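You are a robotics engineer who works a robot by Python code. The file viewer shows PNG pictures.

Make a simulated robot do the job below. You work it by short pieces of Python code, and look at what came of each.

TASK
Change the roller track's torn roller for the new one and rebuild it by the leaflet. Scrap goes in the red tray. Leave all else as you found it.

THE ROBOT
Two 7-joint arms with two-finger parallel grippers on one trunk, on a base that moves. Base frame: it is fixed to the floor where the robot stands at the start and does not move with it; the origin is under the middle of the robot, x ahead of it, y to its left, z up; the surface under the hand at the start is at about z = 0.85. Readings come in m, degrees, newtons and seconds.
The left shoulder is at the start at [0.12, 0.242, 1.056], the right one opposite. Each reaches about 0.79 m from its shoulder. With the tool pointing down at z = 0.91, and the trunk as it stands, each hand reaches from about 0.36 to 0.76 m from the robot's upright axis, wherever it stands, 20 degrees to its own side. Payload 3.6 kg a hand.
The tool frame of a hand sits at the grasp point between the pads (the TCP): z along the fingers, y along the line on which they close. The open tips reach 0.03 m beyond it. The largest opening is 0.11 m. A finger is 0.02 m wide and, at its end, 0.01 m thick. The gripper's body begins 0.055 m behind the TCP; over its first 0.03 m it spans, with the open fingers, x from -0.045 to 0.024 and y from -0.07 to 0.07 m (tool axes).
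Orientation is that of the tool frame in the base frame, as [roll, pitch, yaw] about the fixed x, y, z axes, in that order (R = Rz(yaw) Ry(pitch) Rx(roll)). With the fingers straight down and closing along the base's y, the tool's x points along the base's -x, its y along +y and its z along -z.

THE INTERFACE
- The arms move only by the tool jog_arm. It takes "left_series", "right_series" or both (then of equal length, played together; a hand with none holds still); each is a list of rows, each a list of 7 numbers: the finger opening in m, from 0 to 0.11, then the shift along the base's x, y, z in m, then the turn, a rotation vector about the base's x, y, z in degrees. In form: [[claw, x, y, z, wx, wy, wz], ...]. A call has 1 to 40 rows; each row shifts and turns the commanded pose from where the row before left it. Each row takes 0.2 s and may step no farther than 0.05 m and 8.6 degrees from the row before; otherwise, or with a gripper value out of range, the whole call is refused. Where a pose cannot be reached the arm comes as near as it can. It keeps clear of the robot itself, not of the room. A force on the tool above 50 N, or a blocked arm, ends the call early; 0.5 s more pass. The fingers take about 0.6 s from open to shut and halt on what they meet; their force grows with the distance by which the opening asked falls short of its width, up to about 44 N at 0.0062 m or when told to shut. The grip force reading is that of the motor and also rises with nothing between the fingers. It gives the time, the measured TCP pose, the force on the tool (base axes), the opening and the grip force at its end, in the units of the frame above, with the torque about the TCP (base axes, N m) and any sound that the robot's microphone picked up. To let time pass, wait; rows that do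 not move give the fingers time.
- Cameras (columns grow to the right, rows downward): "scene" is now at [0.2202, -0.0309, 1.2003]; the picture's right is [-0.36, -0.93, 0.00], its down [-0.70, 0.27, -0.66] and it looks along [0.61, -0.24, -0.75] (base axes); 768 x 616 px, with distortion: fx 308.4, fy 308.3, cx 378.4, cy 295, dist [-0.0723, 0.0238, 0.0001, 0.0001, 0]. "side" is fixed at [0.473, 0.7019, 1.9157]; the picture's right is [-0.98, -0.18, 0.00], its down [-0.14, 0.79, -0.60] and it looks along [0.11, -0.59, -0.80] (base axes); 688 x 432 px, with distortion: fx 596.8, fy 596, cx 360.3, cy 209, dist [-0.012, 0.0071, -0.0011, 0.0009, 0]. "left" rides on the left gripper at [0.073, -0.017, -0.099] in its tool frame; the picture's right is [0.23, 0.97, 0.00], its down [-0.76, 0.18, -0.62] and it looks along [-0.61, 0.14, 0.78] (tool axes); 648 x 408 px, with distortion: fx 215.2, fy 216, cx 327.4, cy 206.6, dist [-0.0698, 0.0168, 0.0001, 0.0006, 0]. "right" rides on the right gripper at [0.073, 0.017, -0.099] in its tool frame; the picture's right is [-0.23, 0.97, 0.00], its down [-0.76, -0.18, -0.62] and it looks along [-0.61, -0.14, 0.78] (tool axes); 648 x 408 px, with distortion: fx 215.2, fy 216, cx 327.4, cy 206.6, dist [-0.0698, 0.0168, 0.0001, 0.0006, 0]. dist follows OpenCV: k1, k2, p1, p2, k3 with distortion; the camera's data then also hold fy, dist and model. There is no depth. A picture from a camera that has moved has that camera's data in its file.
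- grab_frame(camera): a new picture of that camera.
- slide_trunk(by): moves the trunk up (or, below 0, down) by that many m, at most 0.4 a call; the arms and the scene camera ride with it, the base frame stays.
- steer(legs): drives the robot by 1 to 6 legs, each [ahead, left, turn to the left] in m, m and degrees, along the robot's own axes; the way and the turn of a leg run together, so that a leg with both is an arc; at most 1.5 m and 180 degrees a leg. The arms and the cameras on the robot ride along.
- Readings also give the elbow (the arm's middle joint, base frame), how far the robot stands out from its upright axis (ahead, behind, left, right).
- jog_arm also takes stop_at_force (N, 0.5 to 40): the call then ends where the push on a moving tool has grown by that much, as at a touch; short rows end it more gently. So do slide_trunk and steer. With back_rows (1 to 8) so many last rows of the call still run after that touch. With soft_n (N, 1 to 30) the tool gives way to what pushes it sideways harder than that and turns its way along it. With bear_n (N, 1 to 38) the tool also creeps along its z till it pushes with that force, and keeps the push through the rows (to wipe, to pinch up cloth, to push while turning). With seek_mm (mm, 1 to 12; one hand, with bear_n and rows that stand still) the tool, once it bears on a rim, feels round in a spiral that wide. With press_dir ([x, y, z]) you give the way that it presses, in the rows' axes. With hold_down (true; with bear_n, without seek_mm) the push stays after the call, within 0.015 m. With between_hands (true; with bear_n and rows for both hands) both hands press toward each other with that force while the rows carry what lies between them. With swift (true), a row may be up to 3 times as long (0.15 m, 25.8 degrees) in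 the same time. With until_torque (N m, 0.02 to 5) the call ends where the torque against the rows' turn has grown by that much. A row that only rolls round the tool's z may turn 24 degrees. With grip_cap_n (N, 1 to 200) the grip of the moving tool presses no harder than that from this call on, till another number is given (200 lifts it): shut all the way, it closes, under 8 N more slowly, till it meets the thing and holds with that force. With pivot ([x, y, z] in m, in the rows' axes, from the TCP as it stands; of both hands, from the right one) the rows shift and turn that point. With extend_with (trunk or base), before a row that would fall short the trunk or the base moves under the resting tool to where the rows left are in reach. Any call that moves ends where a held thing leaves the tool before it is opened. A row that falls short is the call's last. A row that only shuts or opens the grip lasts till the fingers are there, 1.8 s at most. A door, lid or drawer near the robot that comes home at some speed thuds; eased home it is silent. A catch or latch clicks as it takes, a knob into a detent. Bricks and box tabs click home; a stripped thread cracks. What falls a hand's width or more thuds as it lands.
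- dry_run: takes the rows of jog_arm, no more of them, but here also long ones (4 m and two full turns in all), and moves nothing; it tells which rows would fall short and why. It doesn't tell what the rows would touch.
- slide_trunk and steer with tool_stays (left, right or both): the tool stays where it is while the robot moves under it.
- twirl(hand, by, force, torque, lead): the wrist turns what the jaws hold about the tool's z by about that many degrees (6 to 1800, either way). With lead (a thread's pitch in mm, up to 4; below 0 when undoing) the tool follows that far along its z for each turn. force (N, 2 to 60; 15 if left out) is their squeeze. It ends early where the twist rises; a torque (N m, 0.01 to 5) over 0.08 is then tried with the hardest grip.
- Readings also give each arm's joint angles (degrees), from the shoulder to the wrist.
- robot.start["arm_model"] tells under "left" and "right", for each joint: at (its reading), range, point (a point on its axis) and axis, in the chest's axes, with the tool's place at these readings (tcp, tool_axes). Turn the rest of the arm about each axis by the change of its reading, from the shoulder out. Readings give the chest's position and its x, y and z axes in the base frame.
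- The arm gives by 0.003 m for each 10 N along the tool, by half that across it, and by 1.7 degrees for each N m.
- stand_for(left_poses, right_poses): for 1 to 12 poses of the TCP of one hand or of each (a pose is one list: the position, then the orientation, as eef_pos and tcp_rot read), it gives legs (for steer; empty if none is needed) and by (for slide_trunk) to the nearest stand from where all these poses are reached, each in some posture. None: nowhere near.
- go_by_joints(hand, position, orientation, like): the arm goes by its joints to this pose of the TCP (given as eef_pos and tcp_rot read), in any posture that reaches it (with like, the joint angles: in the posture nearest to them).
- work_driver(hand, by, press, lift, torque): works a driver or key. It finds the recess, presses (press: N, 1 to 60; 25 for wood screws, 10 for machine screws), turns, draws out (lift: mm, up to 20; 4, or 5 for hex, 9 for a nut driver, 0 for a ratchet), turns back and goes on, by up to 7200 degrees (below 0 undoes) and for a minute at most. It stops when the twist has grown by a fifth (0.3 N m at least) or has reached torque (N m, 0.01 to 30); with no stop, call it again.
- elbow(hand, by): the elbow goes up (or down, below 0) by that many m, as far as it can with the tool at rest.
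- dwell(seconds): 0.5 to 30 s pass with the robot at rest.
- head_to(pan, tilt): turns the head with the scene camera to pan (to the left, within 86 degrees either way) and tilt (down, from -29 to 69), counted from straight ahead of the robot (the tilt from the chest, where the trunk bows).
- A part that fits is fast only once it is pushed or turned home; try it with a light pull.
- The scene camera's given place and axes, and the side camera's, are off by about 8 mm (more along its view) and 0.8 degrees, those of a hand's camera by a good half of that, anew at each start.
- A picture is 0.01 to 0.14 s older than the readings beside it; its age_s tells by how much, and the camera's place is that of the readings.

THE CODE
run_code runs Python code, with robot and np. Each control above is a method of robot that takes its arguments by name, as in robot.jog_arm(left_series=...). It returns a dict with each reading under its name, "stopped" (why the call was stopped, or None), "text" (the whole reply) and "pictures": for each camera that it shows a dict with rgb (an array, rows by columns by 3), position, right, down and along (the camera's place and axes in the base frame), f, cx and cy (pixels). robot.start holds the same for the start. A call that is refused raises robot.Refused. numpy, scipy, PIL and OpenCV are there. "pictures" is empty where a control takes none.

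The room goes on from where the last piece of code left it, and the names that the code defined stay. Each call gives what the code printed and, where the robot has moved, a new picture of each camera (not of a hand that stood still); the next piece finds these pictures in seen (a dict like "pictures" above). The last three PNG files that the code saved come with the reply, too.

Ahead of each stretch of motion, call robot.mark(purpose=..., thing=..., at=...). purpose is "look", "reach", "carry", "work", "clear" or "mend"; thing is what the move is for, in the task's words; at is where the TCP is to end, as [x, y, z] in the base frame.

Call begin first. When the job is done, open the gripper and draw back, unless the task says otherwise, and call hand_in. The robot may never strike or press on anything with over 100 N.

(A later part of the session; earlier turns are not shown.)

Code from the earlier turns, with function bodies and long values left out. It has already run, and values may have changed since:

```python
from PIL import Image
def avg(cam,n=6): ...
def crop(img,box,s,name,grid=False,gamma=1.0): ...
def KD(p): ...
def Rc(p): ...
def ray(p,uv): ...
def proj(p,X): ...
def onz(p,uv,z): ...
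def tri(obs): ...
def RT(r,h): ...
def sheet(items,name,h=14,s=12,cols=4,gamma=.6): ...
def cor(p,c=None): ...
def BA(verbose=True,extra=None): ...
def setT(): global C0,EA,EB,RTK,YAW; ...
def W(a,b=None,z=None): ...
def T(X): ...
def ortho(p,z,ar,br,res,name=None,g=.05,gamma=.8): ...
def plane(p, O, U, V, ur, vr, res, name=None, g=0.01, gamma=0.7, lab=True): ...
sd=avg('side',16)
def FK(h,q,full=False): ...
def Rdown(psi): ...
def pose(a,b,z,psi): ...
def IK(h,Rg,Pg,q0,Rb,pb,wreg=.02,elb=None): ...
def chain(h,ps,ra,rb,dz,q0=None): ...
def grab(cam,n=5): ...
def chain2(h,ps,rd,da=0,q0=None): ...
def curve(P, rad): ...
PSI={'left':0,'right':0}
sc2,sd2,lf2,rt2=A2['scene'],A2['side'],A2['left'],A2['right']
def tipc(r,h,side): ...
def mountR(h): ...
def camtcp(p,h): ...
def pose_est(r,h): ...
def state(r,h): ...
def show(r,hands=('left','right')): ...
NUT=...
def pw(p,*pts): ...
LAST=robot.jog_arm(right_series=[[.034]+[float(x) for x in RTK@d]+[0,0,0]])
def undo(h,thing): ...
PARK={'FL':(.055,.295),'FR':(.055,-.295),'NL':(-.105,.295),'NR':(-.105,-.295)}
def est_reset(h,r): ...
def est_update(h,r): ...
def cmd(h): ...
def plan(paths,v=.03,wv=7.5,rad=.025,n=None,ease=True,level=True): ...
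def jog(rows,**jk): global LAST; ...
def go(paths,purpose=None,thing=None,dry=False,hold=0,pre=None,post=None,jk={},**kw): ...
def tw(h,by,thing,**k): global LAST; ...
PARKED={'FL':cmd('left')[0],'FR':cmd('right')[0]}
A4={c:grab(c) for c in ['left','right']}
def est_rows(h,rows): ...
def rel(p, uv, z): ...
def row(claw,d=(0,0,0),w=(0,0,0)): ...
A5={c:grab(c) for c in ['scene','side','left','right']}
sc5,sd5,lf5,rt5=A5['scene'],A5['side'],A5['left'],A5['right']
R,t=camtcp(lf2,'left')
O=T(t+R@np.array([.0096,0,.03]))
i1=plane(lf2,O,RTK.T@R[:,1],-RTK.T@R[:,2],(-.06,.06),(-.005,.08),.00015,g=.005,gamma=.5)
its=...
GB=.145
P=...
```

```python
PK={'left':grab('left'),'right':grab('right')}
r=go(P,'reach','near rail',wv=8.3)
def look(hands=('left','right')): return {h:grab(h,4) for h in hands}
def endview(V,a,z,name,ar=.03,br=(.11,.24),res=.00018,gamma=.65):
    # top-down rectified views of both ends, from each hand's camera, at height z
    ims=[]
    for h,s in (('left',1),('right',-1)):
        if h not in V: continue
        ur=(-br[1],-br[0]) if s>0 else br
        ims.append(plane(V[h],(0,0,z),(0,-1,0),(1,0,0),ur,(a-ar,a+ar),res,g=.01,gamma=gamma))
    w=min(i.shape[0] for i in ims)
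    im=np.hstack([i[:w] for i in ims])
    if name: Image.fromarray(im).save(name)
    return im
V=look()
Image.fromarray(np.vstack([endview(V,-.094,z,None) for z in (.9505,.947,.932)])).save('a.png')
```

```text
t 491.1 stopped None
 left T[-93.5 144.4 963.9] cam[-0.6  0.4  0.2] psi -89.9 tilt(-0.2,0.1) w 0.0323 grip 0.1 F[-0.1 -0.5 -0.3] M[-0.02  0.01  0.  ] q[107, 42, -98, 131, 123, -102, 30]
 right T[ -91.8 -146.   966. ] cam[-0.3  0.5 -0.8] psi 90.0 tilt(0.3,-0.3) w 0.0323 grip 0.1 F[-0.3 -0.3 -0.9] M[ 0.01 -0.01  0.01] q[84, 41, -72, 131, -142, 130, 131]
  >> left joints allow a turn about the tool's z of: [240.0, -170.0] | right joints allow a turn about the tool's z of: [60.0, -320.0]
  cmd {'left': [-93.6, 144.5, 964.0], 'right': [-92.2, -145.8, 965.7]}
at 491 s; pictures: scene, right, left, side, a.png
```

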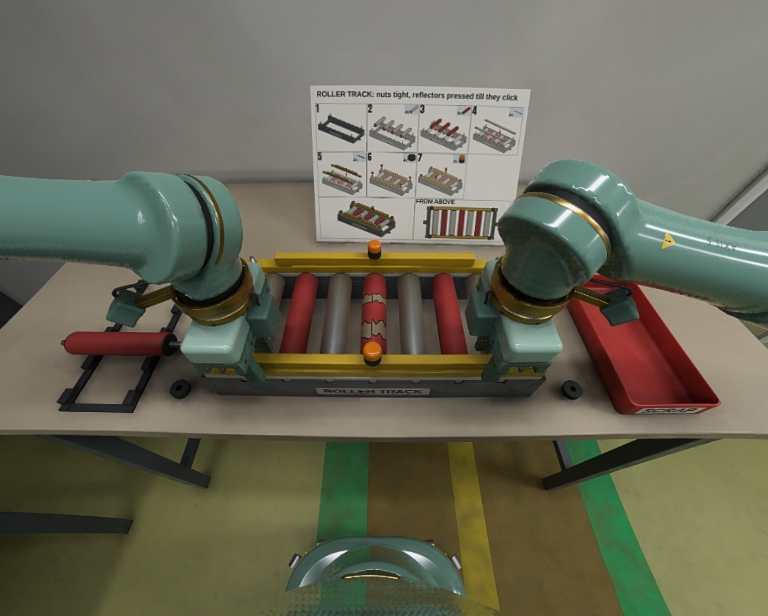

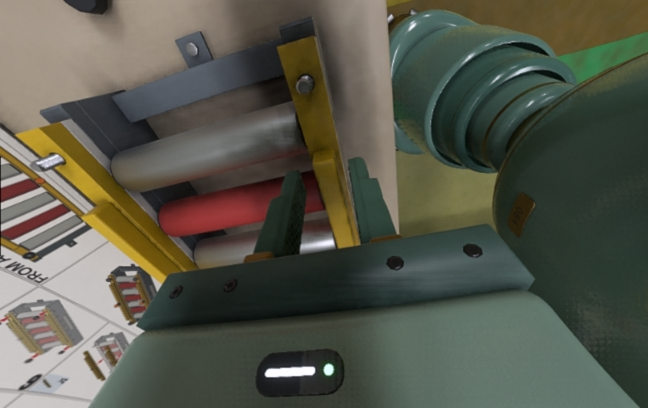

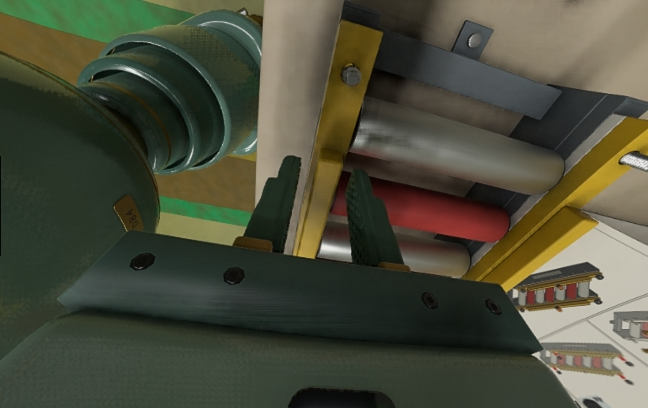

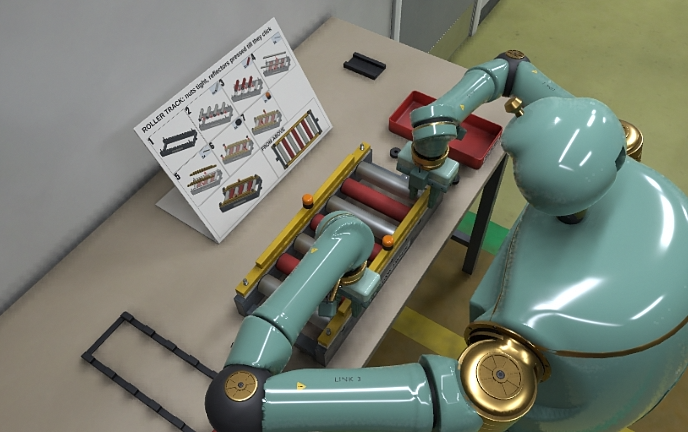

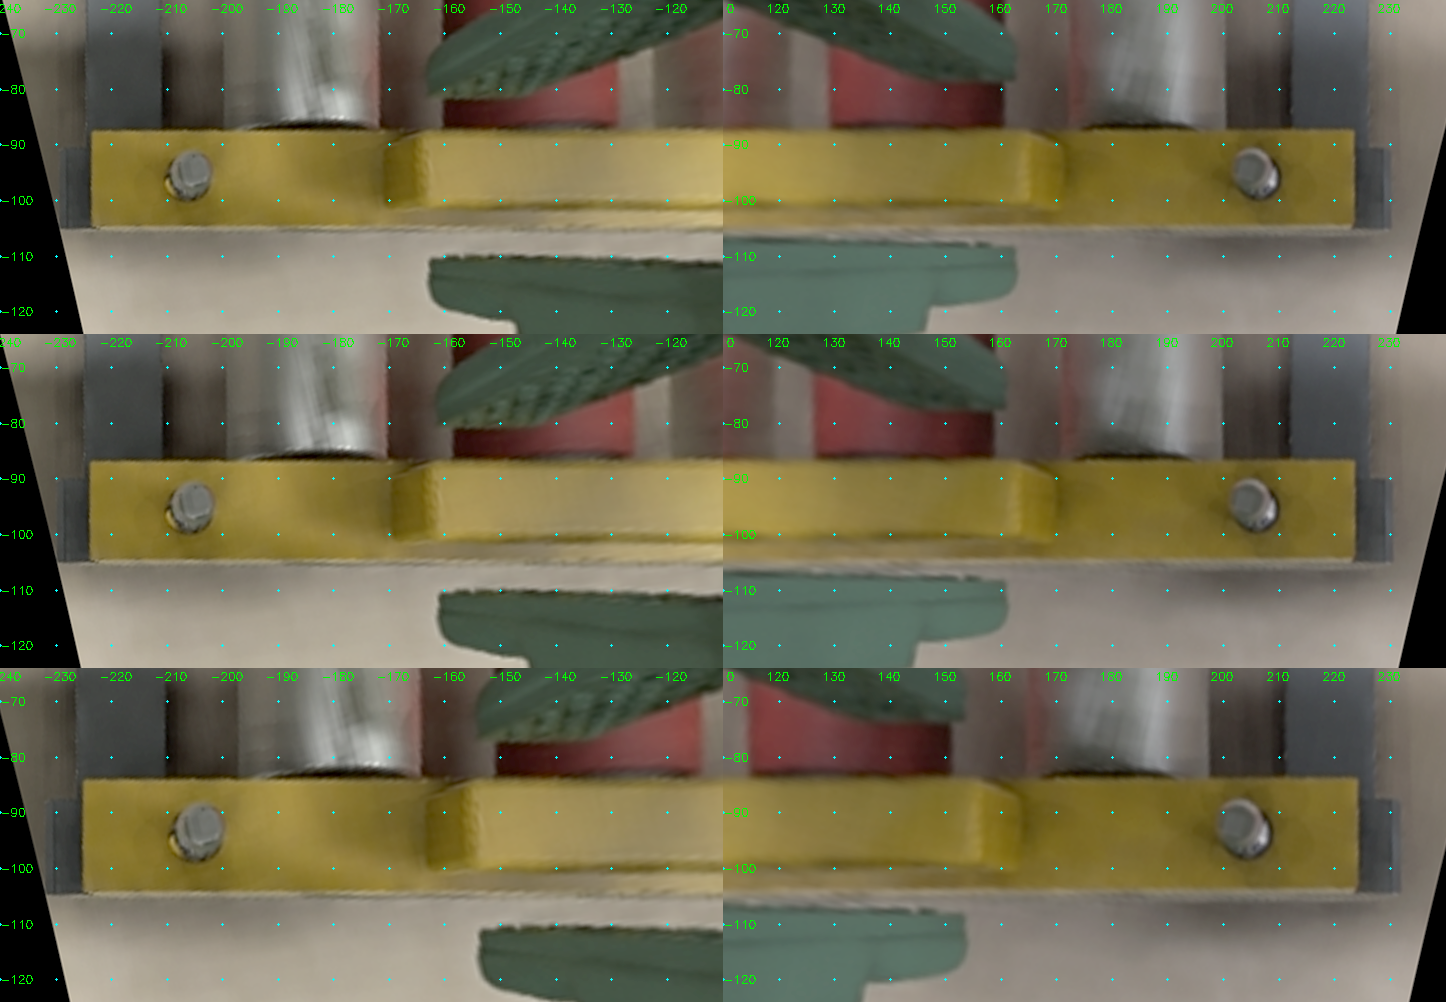

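```python
robot.mark(purpose='reach',thing='near rail',at=[float(x) for x in W(-.094,GB,.9645)])
r=jog({'left':[row(.022),row(.006),row(.006)],'right':[row(.022,(-.0027,0,-.0015)),row(.006),row(.006)]})
G_NR={h:state(r,h)[0] for h in ('left','right')}; VG_NR=look()
robot.mark(purpose='carry',thing='near rail',at=[float(x) for x in W(-.094,GB,1.005)])
r=jog({h:[row(.006,(0,0,.002))]*2+[row(.006,(0,0,.005))]*7 for h in ('left','right')},stop_at_force=15)
V=look(); VL_NR=V
Image.fromarray(np.vstack([endview(VG_NR,-.094,.932,None),endview(V,-.094,.947,None),endview(V,-.094,.971,None)])).save('a.png')
sc6=grab('scene'); crop(sc6,(180,220,570,420),3.5,'b.png')
```

```text
t 492.0 stopped None
 left T[-93.4 146.1 963.1] cam[ 0.9 -0.4  0.3] psi -90.1 tilt(-0.2,0.1) w 0.0195 grip 43.9 F[-0.7 -0.7  0. ] M[-0.02 -0.01 -0.11] q[106, 42, -98, 131, 123, -102, 30]
 right T[ -94.3 -145.7  965.9] cam[ 0.4 -0.2 -0.2] psi 89.8 tilt(0.4,-0.3) w 0.0132 grip 30.9 F[1.9 0.2 3.5] M[-0.01 -0.05 -0.01] q[84, 41, -72, 132, -142, 130, 132]
  >> left joints allow a turn about the tool's z of: [240.0, -170.0] | right joints allow a turn about the tool's z of: [60.0, -320.0]
  cmd {'left': [-93.5, 145.4, 963.5], 'right': [-94.9, -145.8, 964.2]}
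t 494.3 stopped None
 left T[ -94.5  144.9 1002. ] cam[ 0.4 -0.5  0.3] psi -90.0 tilt(-0.2,0.2) w 0.0135 grip 33.6 F[-0.5  2.5 -1.9] M[ 0.06  0.   -0.05] q[113, 42, -96, 131, 132, -104, 30]
 right T[ -95.  -146.8 1002.4] cam[0.8 0.5 0.1] psi 90.0 tilt(0.2,-0.2) w 0.0132 grip 30.9 F[-0.4 -3.5 -1.5] M[-0.   -0.02 -0.02] q[89, 40, -70, 131, -138, 134, 130]
  >> left joints allow a turn about the tool's z of: [240.0, -180.0] | right joints allow a turn about the tool's z of: [60.0, -320.0]
  cmd {'left': [-93.5, 145.4, 1002.5], 'right': [-94.9, -145.8, 1003.2]}
at 494 s; pictures: scene, right, left, side, a.png, b.png
```

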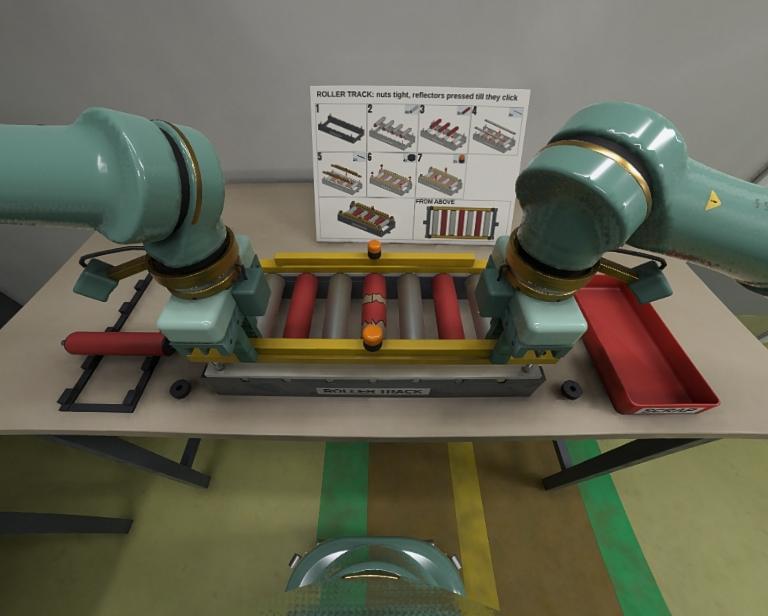

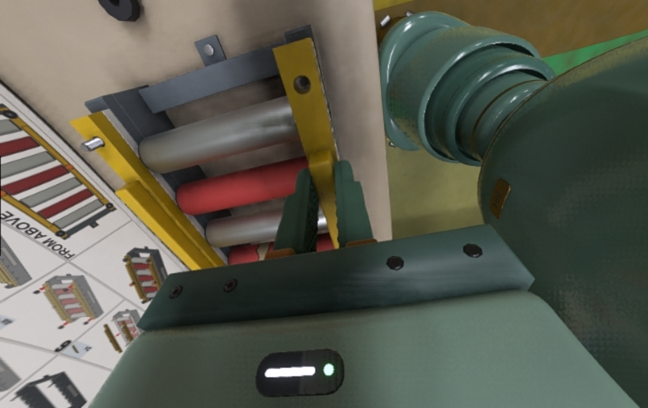

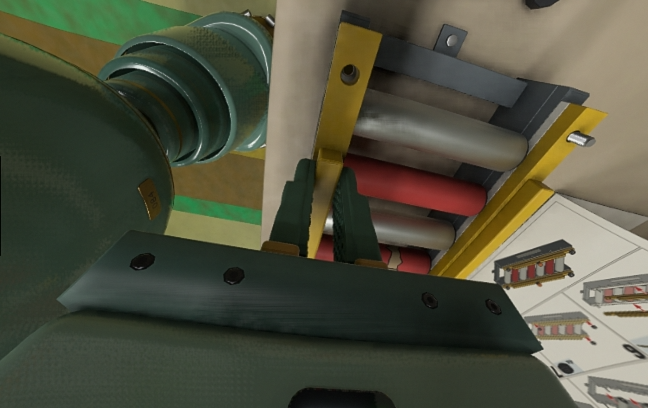

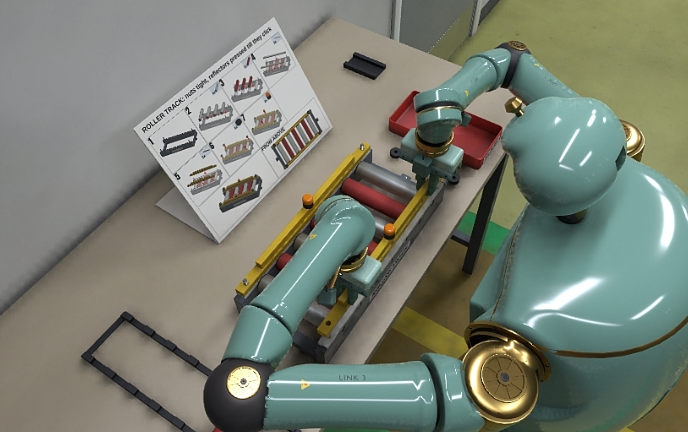

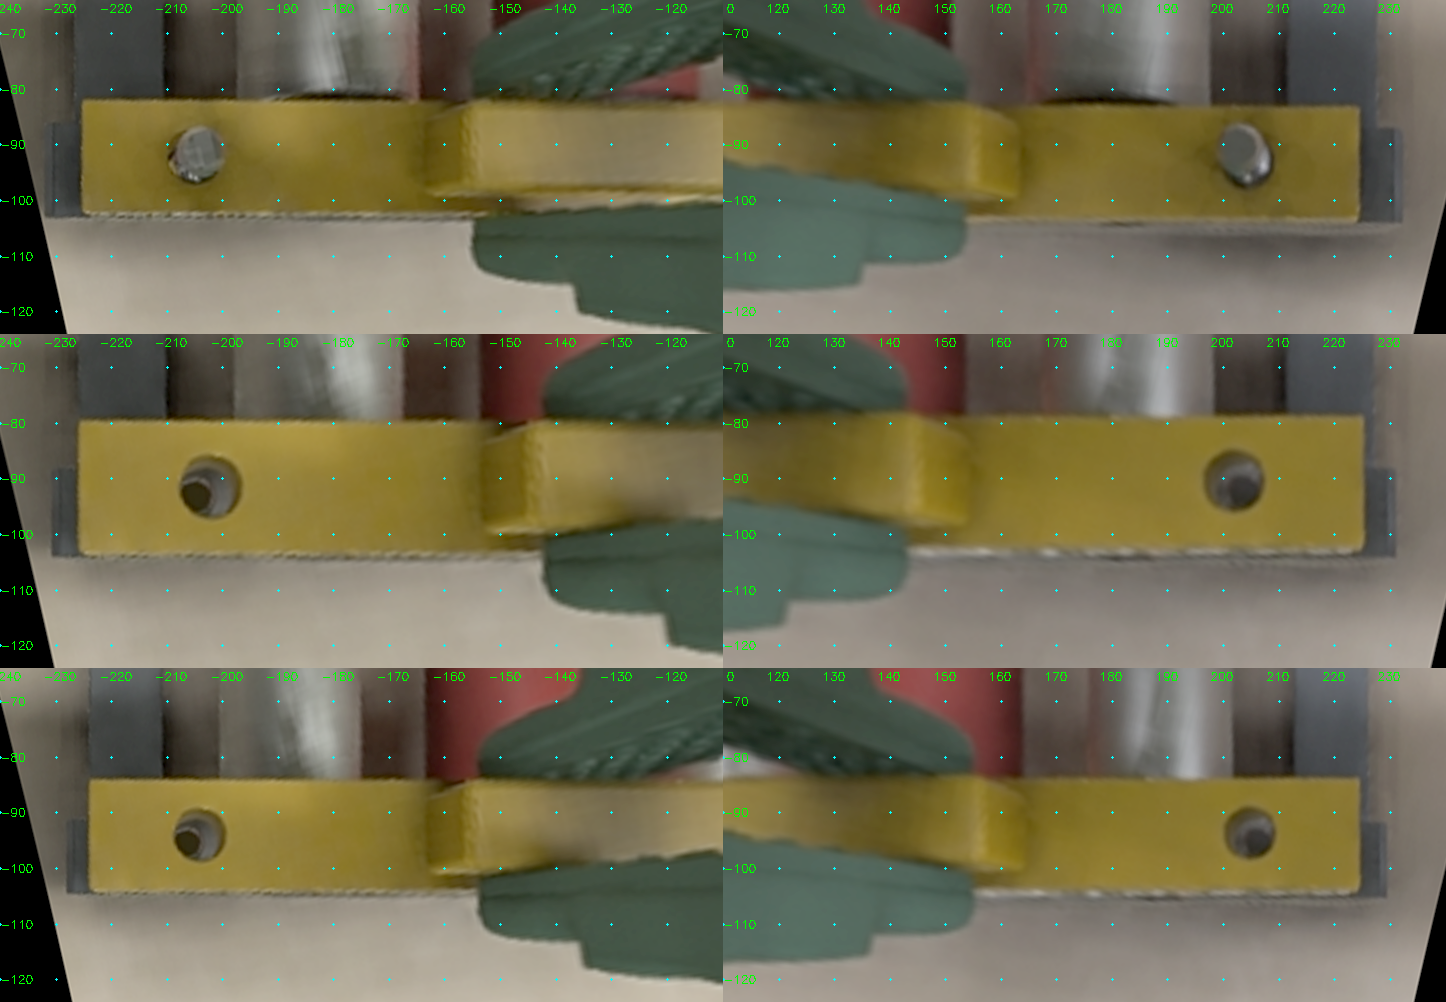

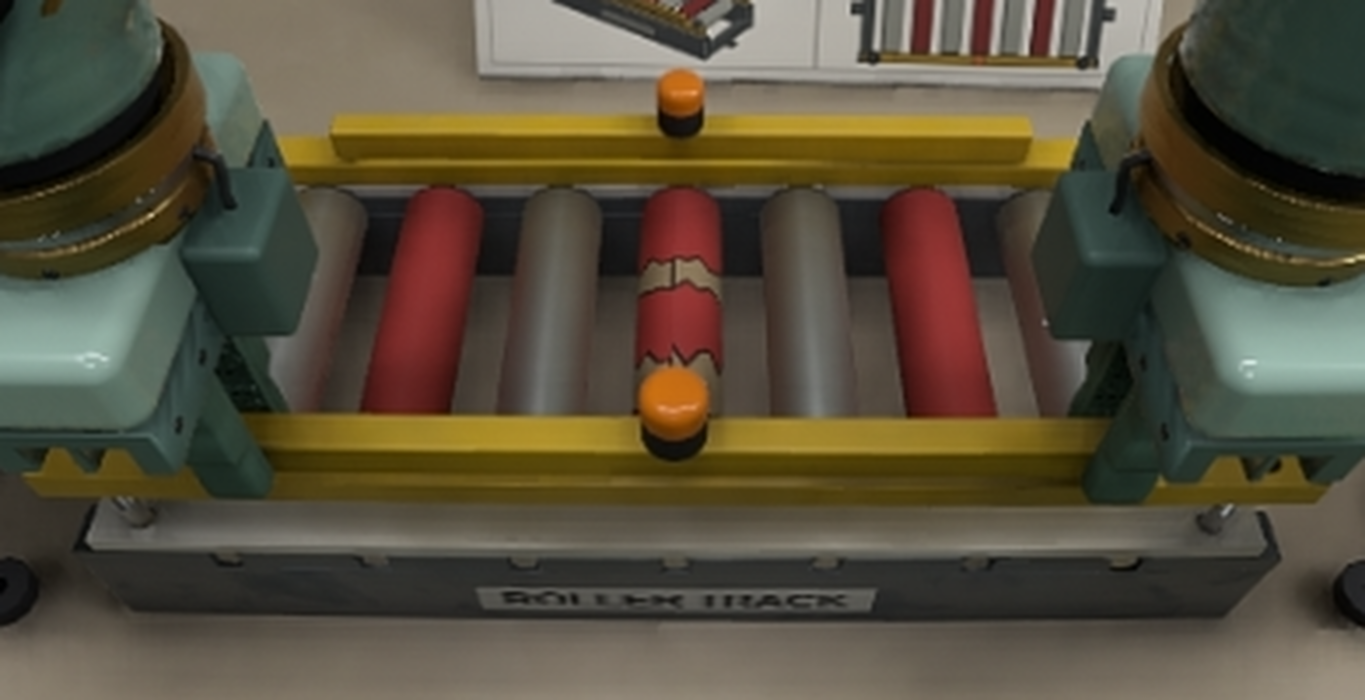

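```python
def both(deltas,purpose=None,thing=None,claw=None,dry=False,**kw):
    # the same shifts (from the present pose) for both hands
    P={}
    for h in ('left','right'):
        p,psi,R=cmd(h); psi+=360*round((PSI[h]-psi)/360)
        P[h]=[(*(p+np.array(d[:3])),psi,(d[3] if len(d)>3 else claw)) for d in deltas]
    return go(P,purpose,thing,dry=dry,level=False,**kw)
D=[(-.0435,0,.002),(-.0435,0,-.102)]
both(D,dry=True,v=.02,rad=.012)
r=both(D,'carry','near rail',v=.02,rad=.012)
r=both([(0,0,-.012)],v=.002,ease=False,hold=0,jk=dict(stop_at_force=4))
```

```text
9 rows: every row is in reach
t 496.6 stopped None
 left T[-137.   145.   899.3] cam[ 0.2  0.5 -0.6] psi -90.2 tilt(-0.2,0.1) w 0.0135 grip 34.5 F[-0.3  2.9 -1.5] M[-0.47 -0.05 -0.2 ] q[98, 42, -104, 138, 107, -97, 37]
 right T[-138.9 -146.7  900.5] cam[ 0.7 -1.1 -0.2] psi 89.7 tilt(-0.1,-0.3) w 0.0132 grip 31.5 F[ 0.8 -2.6 -1. ] M[ 0.4   0.05 -0.02] q[74, 43, -78, 139, -151, 124, 139]
  >> left joints allow a turn about the tool's z of: [240.0, -140.0] | right joints allow a turn about the tool's z of: [40.0, -350.0]
  cmd {'left': [-137.0, 145.4, 900.5], 'right': [-138.4, -145.8, 901.2]}
t 497.7 stopped stopped in row 3 (left hand): the force on the tool changed by as much as was asked; the commanded pose now lies on the row's line, as far along as the tool got
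 left T[-136.7  145.5  896.3] cam[-0.3 -0.2  0.5] psi -90.2 tilt(-0.2,0.1) w 0.0135 grip 34.4 F[-0.8  0.6 -1. ] M[ 0.2  -0.01 -0.14] q[98, 42, -104, 138, 107, -97, 37]
 right T[-139.1 -146.8  898.7] cam[ 0.4  0.4 -0.6] psi 89.7 tilt(-0.1,-0.2) w 0.0132 grip 31.3 F[ 0.7  0.2 -0.9] M[-0.24 -0.05 -0.1 ] q[73, 43, -78, 139, -152, 124, 139]
  >> left joints allow a turn about the tool's z of: [240.0, -140.0] | right joints allow a turn about the tool's z of: [40.0, -350.0] | stopped in row 3 (left hand): the force on the tool changed by as much as was asked; the commanded pose now lies on the row's line, as far along as the tool got
  cmd {'left': [-137.0, 145.4, 896.3], 'right': [-138.4, -145.8, 898.7]}
at 498 s; pictures: scene, right, left, side
```

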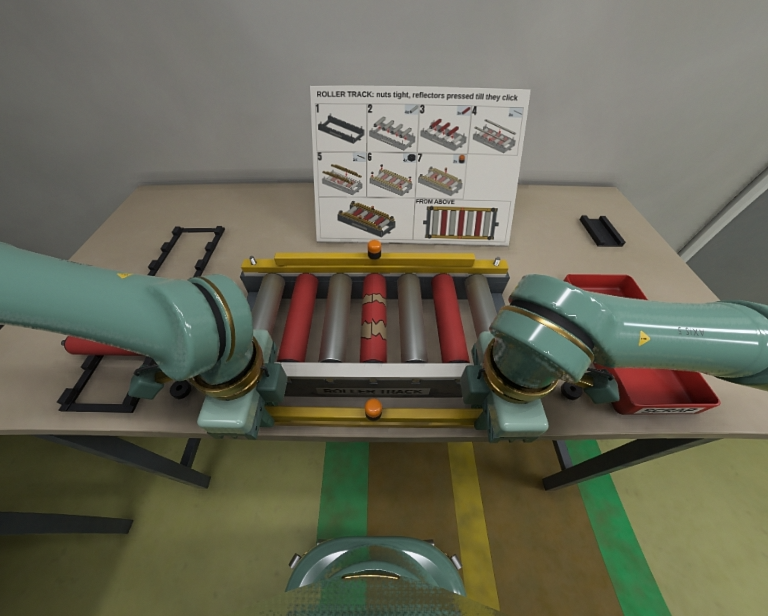

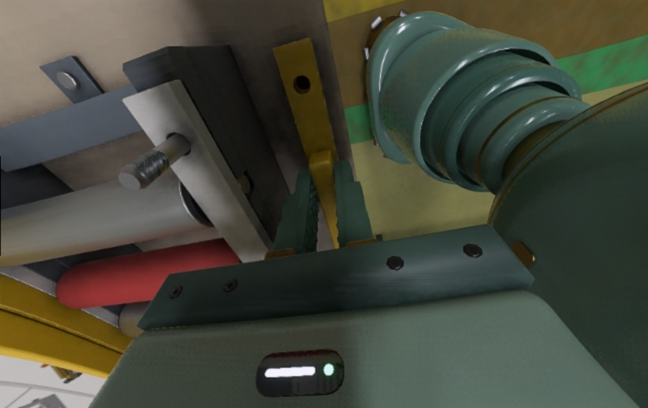

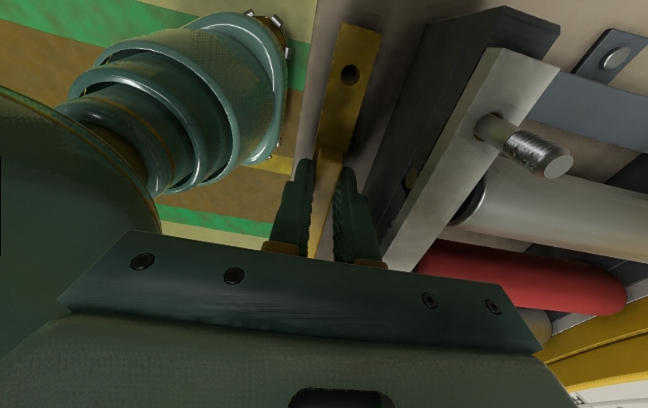

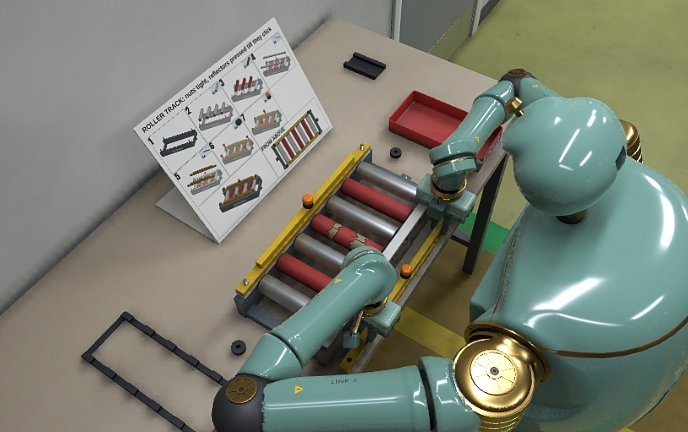

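```python
V=look(); V7=V; S7=LAST
i1=plane(V['left'],(-.104,0,0),(0,-1,0),(0,0,1),(-.24,-.13),(.885,.93),.00015,g=.005,gamma=.55)
i2=plane(V['right'],(-.104,0,0),(0,-1,0),(0,0,1),(.13,.24),(.885,.93),.00015,g=.005,gamma=.55)
i3=endview(V,-.094,.918,None,br=(.13,.24),res=.00015,ar=.025)
i4=endview(V,-.138,.864,None,br=(.13,.24),res=.00015,ar=.025,gamma=.45)
w=min(i3.shape[1],i1.shape[1]*2)
Image.fromarray(np.vstack([np.hstack([i1,i2])[:,:w],i3[:,:w],i4[:,:w]])).save('a.png')
crop(V['left'],(400,0,640,240),5,'b.png',grid=20,gamma=.7);crop(V['right'],(40,20,280,260),5,'c.png',grid=20,gamma=.7);
```

```text
at 498 s; pictures: a.png, b.png, c.png
```

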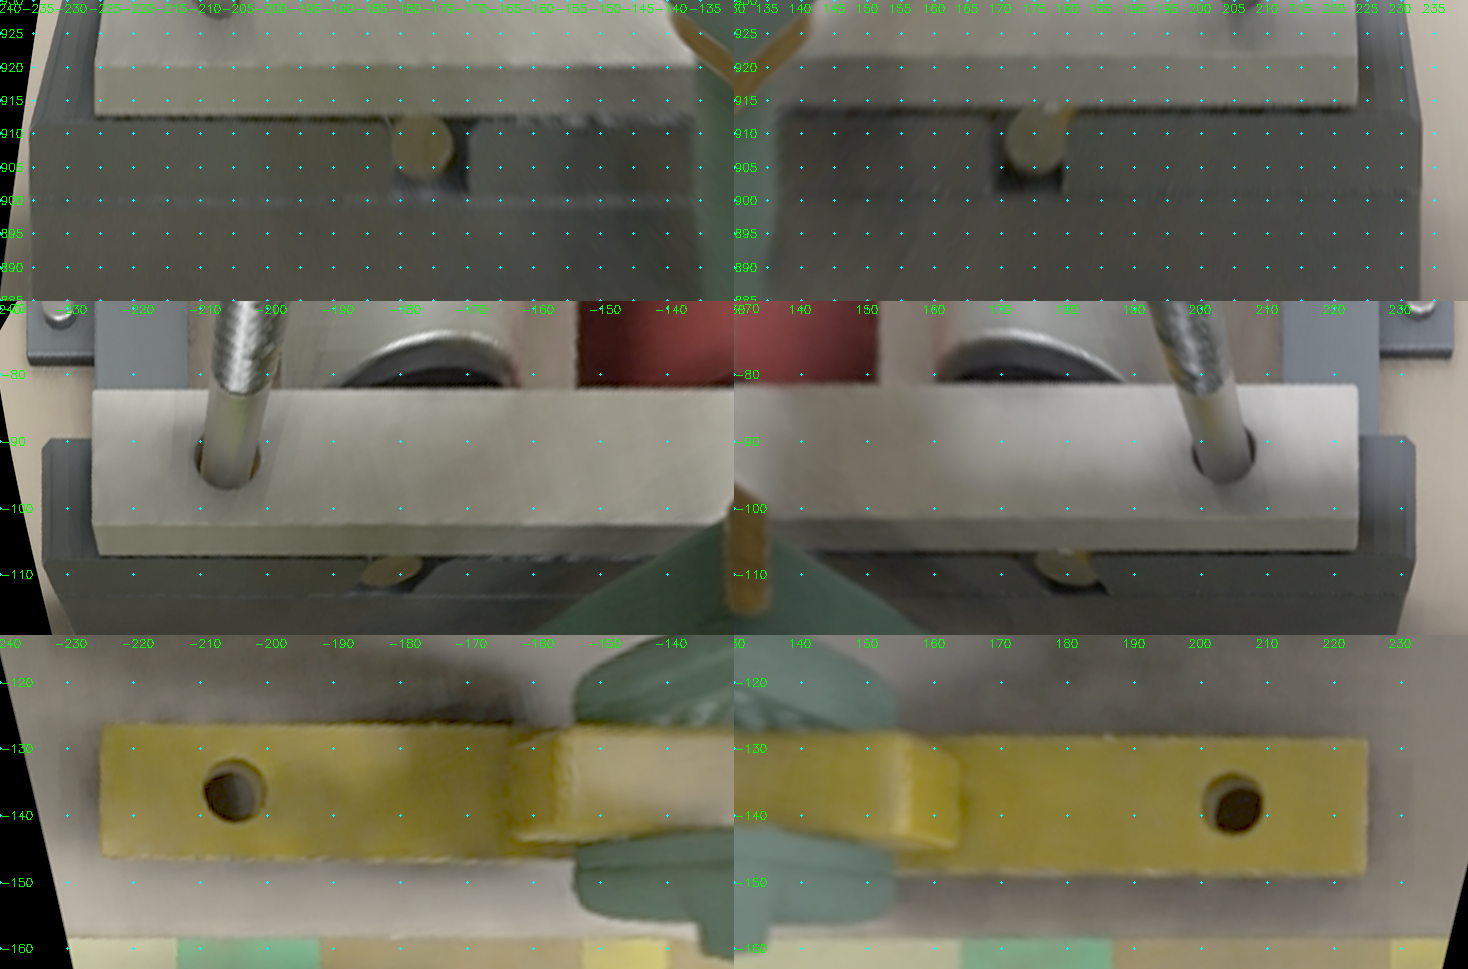

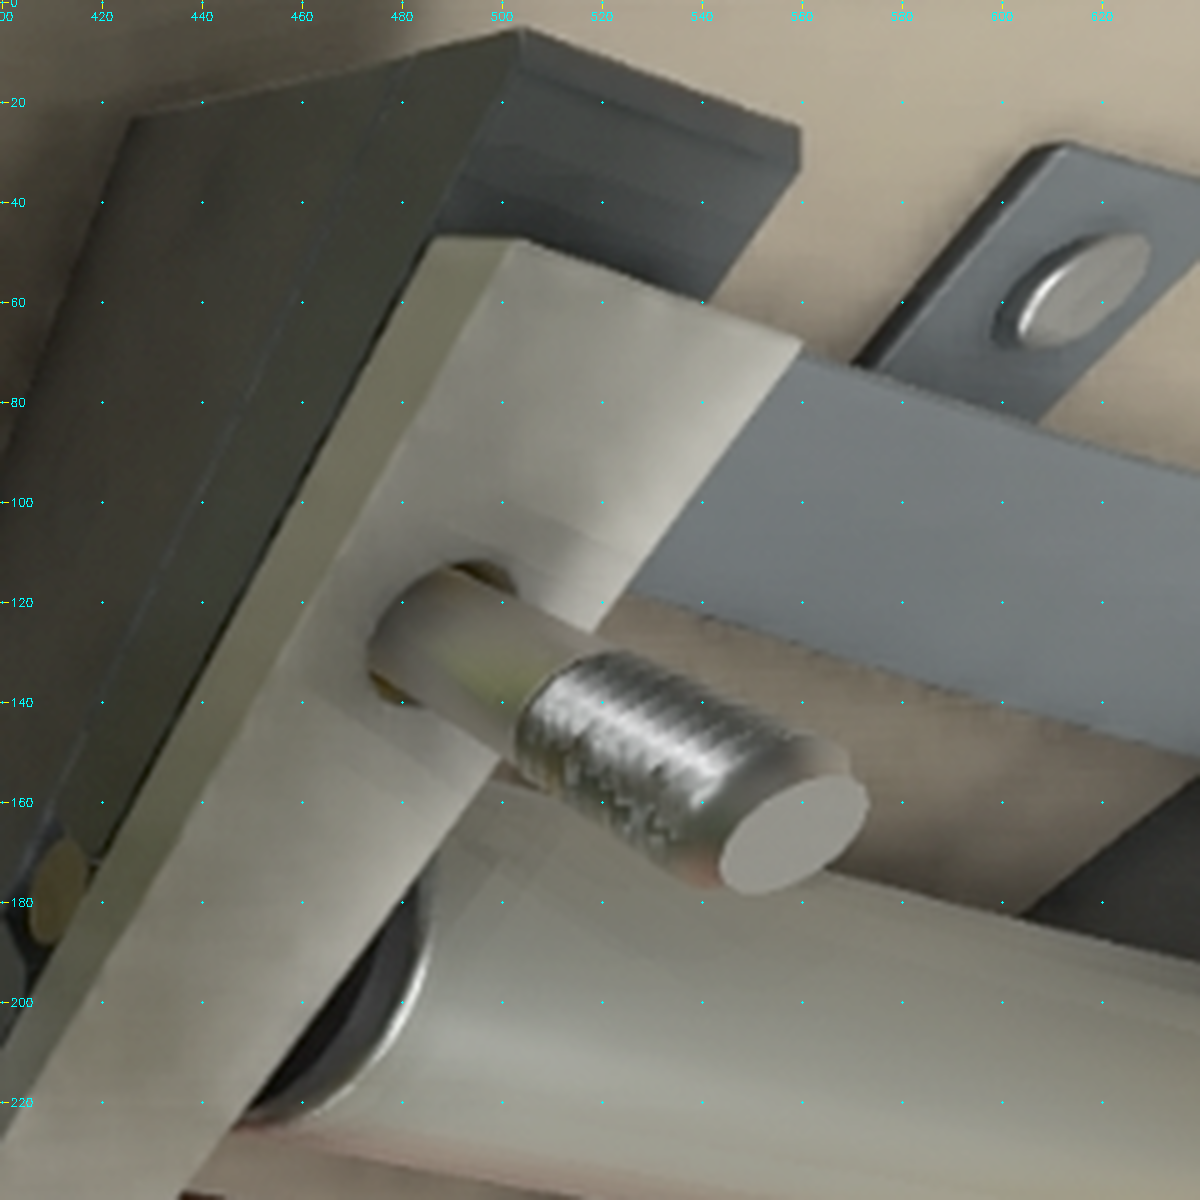

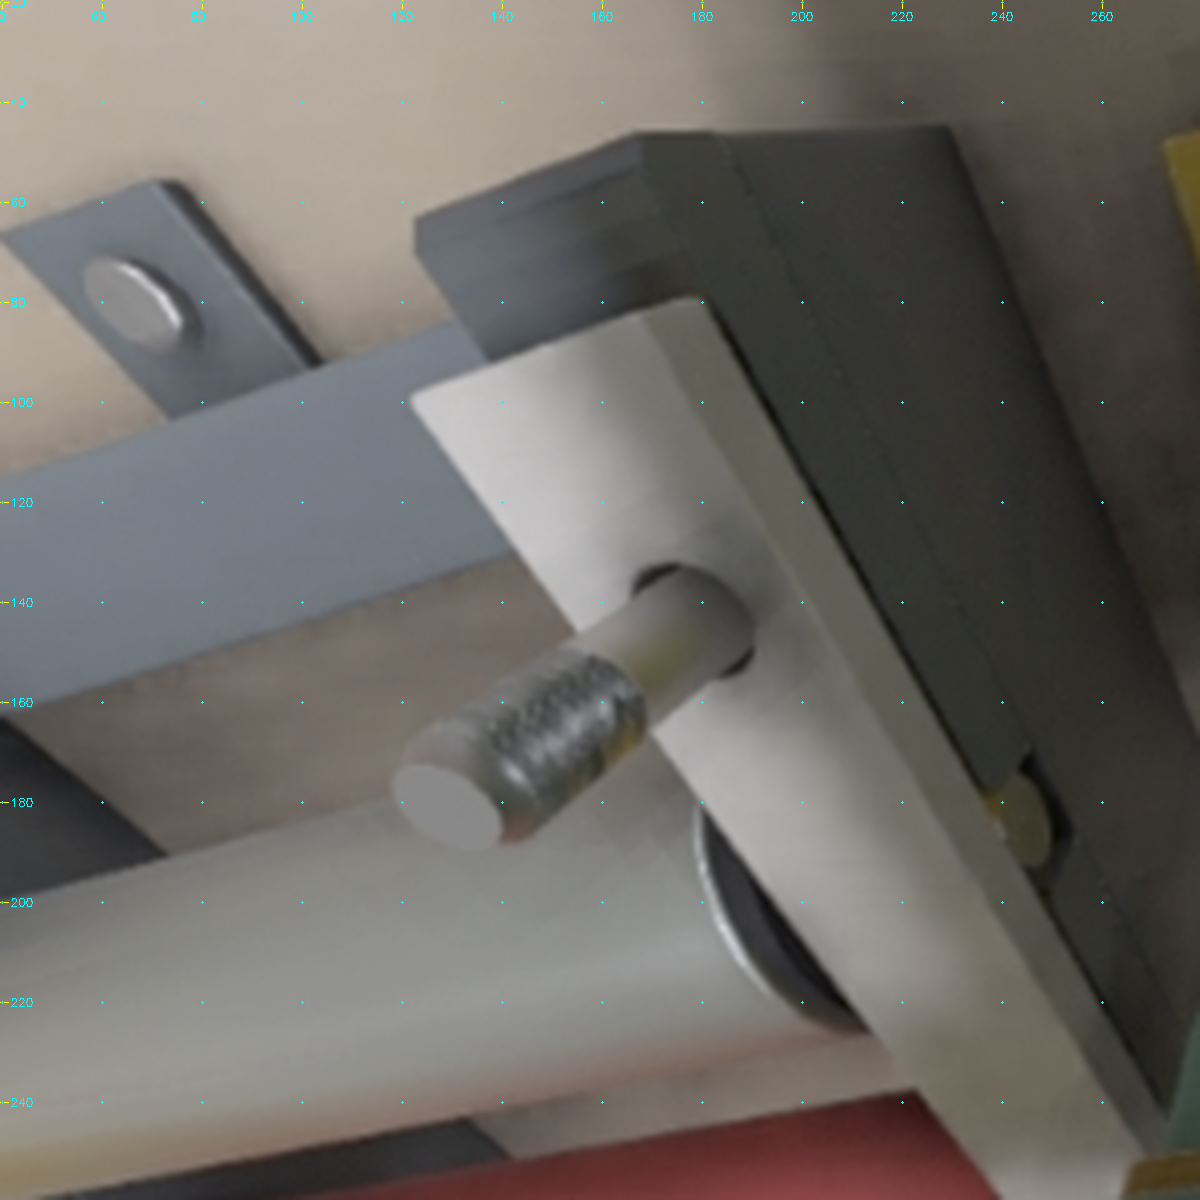

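```python
robot.mark(purpose='clear',thing='near rail',at=[float(x) for x in W(-.137,GB,.95)])
PARKED['railN']={h:cmd(h)[0] for h in ('left','right')}
r=jog({h:[row(.006,(0,0,-.001)),row(.024),row(.024),row(.024,(0,0,.006)),row(.024,(0,0,.02)),row(.024,(0,0,.025))] for h in ('left','right')})
SB=.209
P={'left':[(-.136,GB+.005,.998,-90,.028),(-.094,SB,1.003,-90,.036),(-.094,SB,.953,-90,.036)],
   'right':[(-.136,-GB-.005,.998,-270,.028),(-.094,-SB,1.003,-270,.036),(-.094,-SB,.953,-270,.036)]}
r=go(P,'reach','near strip',v=.025,rad=.02)
V=look()
def tipz(V,h): return T(camtcp(V[h],h)[1])[2]-.03
Image.fromarray(np.vstack([endview(V,-.094,.9175,None,br=(.15,.25),res=.00014),endview(V,-.094,tipz(V,'left'),None,br=(.15,.25),res=.00014)])).save('a.png'); print(tipz(V,'left'),tipz(V,'right'))
```

```text
t 499.6 stopped None
 left T[-138.3  145.   948.4] cam[ 0.2 -0.  -0.3] psi -90.1 tilt(0.2,0.1) w 0.0234 grip 0.1 F[0.7 0.3 0.6] M[-0.03 -0.03  0.01] q[106, 42, -101, 140, 118, -99, 38]
 right T[-138.5 -145.5  948.3] cam[ 0.6  0.4 -0.3] psi 89.7 tilt(-0.0,-0.2) w 0.0236 grip 0.1 F[-0.2  0.9  0.7] M[-0.02  0.03 -0.01] q[80, 42, -73, 140, -145, 130, 139]
  >> left joints allow a turn about the tool's z of: [240.0, -160.0] | right joints allow a turn about the tool's z of: [50.0, -340.0]
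  cmd {'left': [-138.2, 145.0, 947.9], 'right': [-138.5, -145.6, 948.4]}
t 501.5 stopped None
 left T[-94.9 208.5 951.4] cam[ 0.1 -0.3  0.1] psi -90.0 tilt(-0.0,-0.1) w 0.0353 grip 0.1 F[-0.6  0.2 -0.2] M[-0.02  0.    0.  ] q[105, 56, -99, 134, 120, -102, 20]
 right T[ -95.6 -209.   951.2] cam[0.3 0.4 0.2] psi 90.2 tilt(-0.1,-0.0) w 0.0355 grip 0.1 F[ 0.1 -0.1 -0.2] M[0.03 0.02 0.  ] q[80, 55, -70, 135, -140, 124, 124]
  >> left joints allow a turn about the tool's z of: [230.0, -160.0] | right joints allow a turn about the tool's z of: [70.0, -310.0]
  cmd {'left': [-94.8, 208.6, 951.7], 'right': [-95.3, -209.0, 951.5]}
0.9214582394830565 0.921318290285114
at 502 s; pictures: scene, right, left, side, a.png
```

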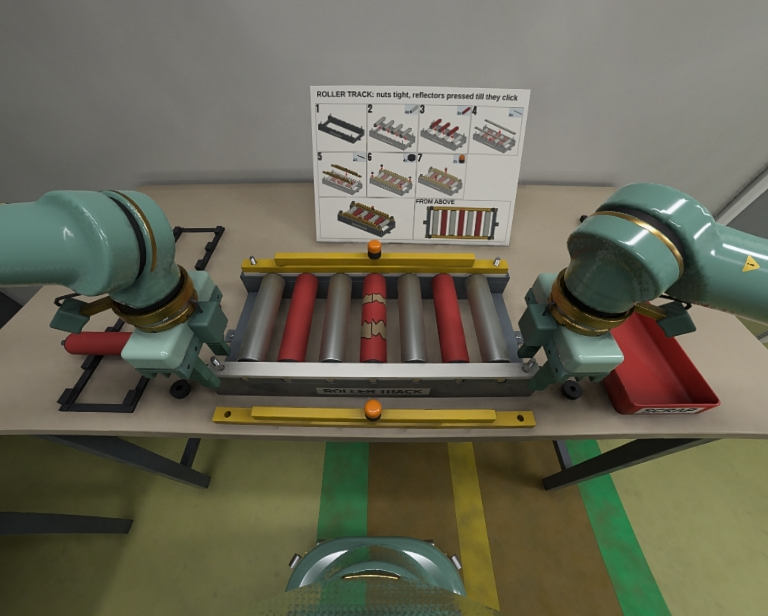

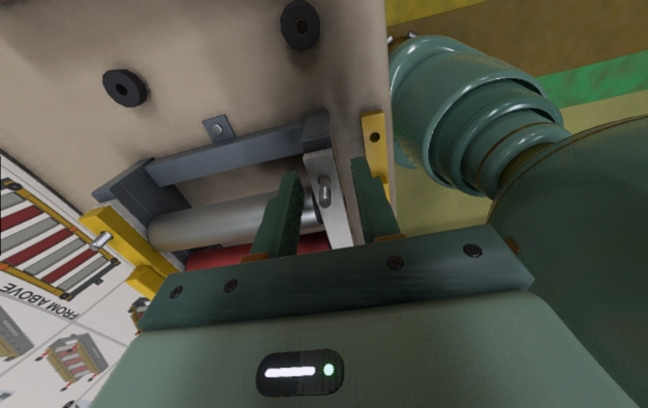

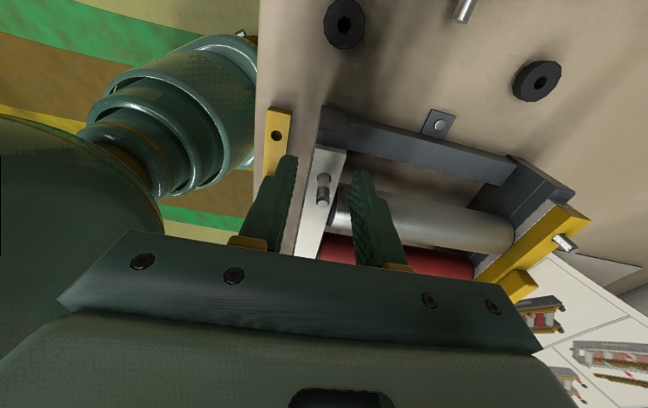

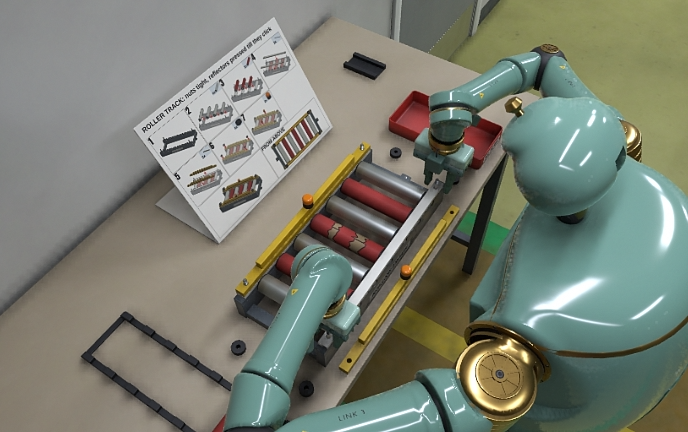

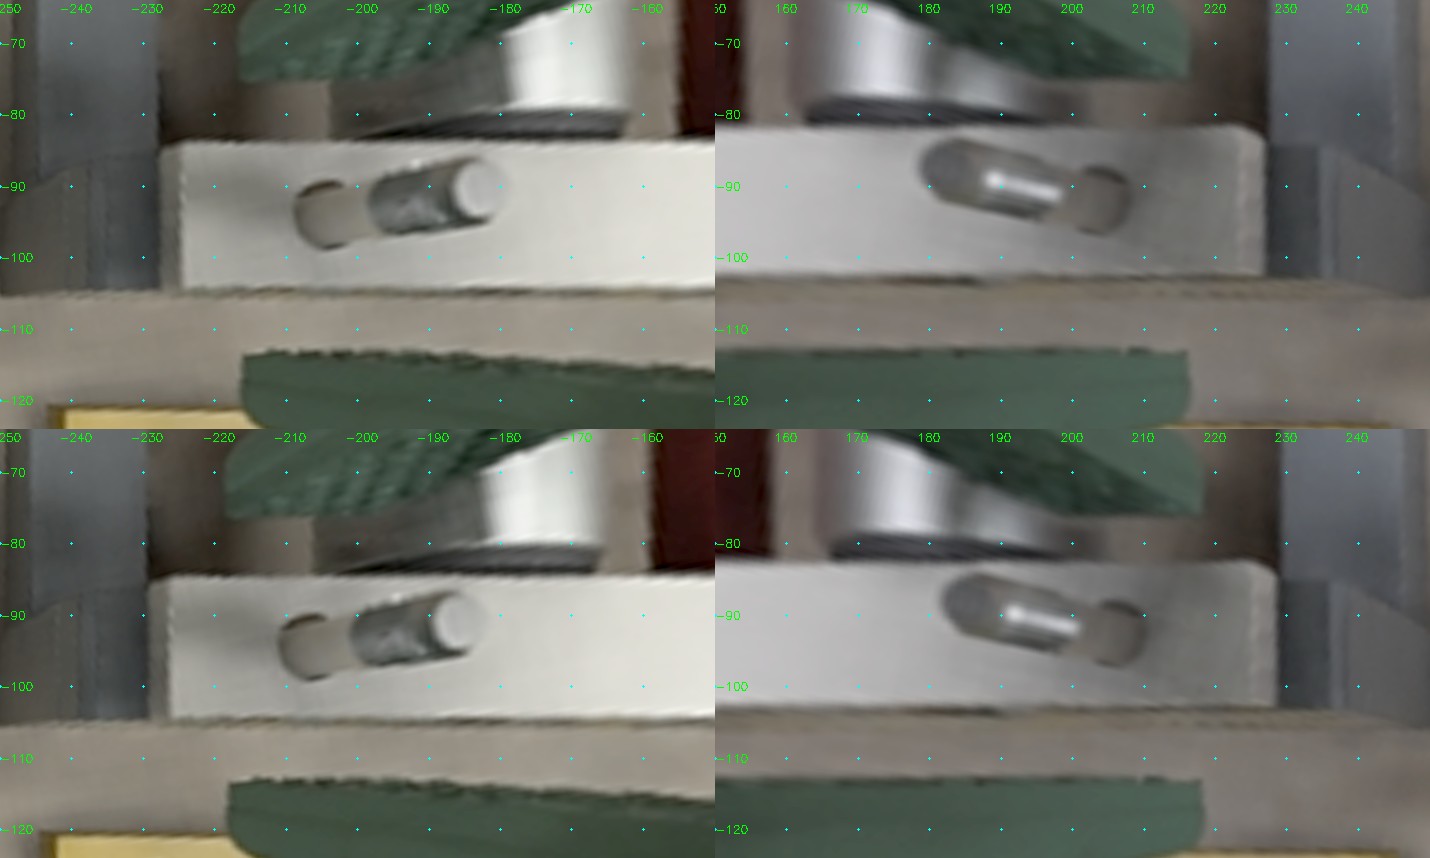

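```python
robot.mark(purpose='reach',thing='near strip',at=[float(x) for x in W(-.094,SB,.9425)])
r=jog({'left':[row(.031,(.0007,0,-.006)),row(.028,(0,0,-.003)),row(.028),row(.012),row(.012),row(.012)],
       'right':[row(.031,(.0022,0,-.006)),row(.028,(0,0,-.003)),row(.028),row(.012),row(.012),row(.012)]})
G_NS={h:state(r,h)[0] for h in ('left','right')}; VG_NS=look()
ok=all(.017<r[h+'_width']<.0215 and r[h+'_finger_force']>15 for h in ('left','right')); print(ok)
if ok:
    robot.mark(purpose='carry',thing='near strip',at=[float(x) for x in W(-.094,SB,.99)])
    r=jog({h:[row(.012,(0,0,.002))]*2+[row(.012,(0,0,.005))]*8 for h in ('left','right')},stop_at_force=20)
V=look(); VL_NS=V
Image.fromarray(np.vstack([endview(VG_NS,-.094,.9175,None,br=(.15,.25),res=.00014,ar=.022),endview(V,-.094,.9175+.044,None,br=(.15,.25),res=.00014,ar=.022),endview(V,-.094,.91,None,br=(.15,.25),res=.00014,ar=.022)])).save('a.png')
```

```text
t 503.2 stopped None
 left T[-92.8 207.7 941.9] cam[-0.3 -0.8  1. ] psi -90.0 tilt(-0.3,-0.1) w 0.0198 grip 35.1 F[-3.1  0.7 -0.3] M[0.01 0.01 0.  ] q[104, 56, -100, 134, 119, -101, 19]
 right T[ -93.  -209.8  942.8] cam[ 0.5  0.5 -0.7] psi 90.2 tilt(-0.3,-0.1) w 0.0193 grip 35.3 F[-0.1 -0.5 -0.6] M[-0.02  0.08  0.  ] q[79, 55, -71, 134, -141, 123, 124]
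  >> left joints allow a turn about the tool's z of: [220.0, -160.0] | right joints allow a turn about the tool's z of: [60.0, -320.0]
  cmd {'left': [-94.1, 208.6, 942.7], 'right': [-93.1, -209.5, 942.7]}
True
t 505.6 stopped None
 left T[-92.2 208.7 986.2] cam[-0.5  0.1 -1. ] psi -90.0 tilt(-0.1,-0.1) w 0.0198 grip 35.2 F[-0.5  2.5 -0.8] M[-0.07 -0.07 -0.08] q[111, 56, -98, 134, 129, -105, 20]
 right T[ -92.9 -208.7  987.1] cam[ 0.5  0.3 -0.5] psi 90.0 tilt(0.2,-0.1) w 0.0194 grip 35.1 F[ 0.5 -1.8  0.2] M[ 0.08  0.06 -0.1 ] q[85, 54, -68, 134, -136, 129, 122]
  >> left joints allow a turn about the tool's z of: [230.0, -170.0] | right joints allow a turn about the tool's z of: [70.0, -310.0]
  cmd {'left': [-92.6, 208.7, 986.3], 'right': [-92.9, -209.0, 987.0]}
at 506 s; pictures: scene, right, left, side, a.png
```

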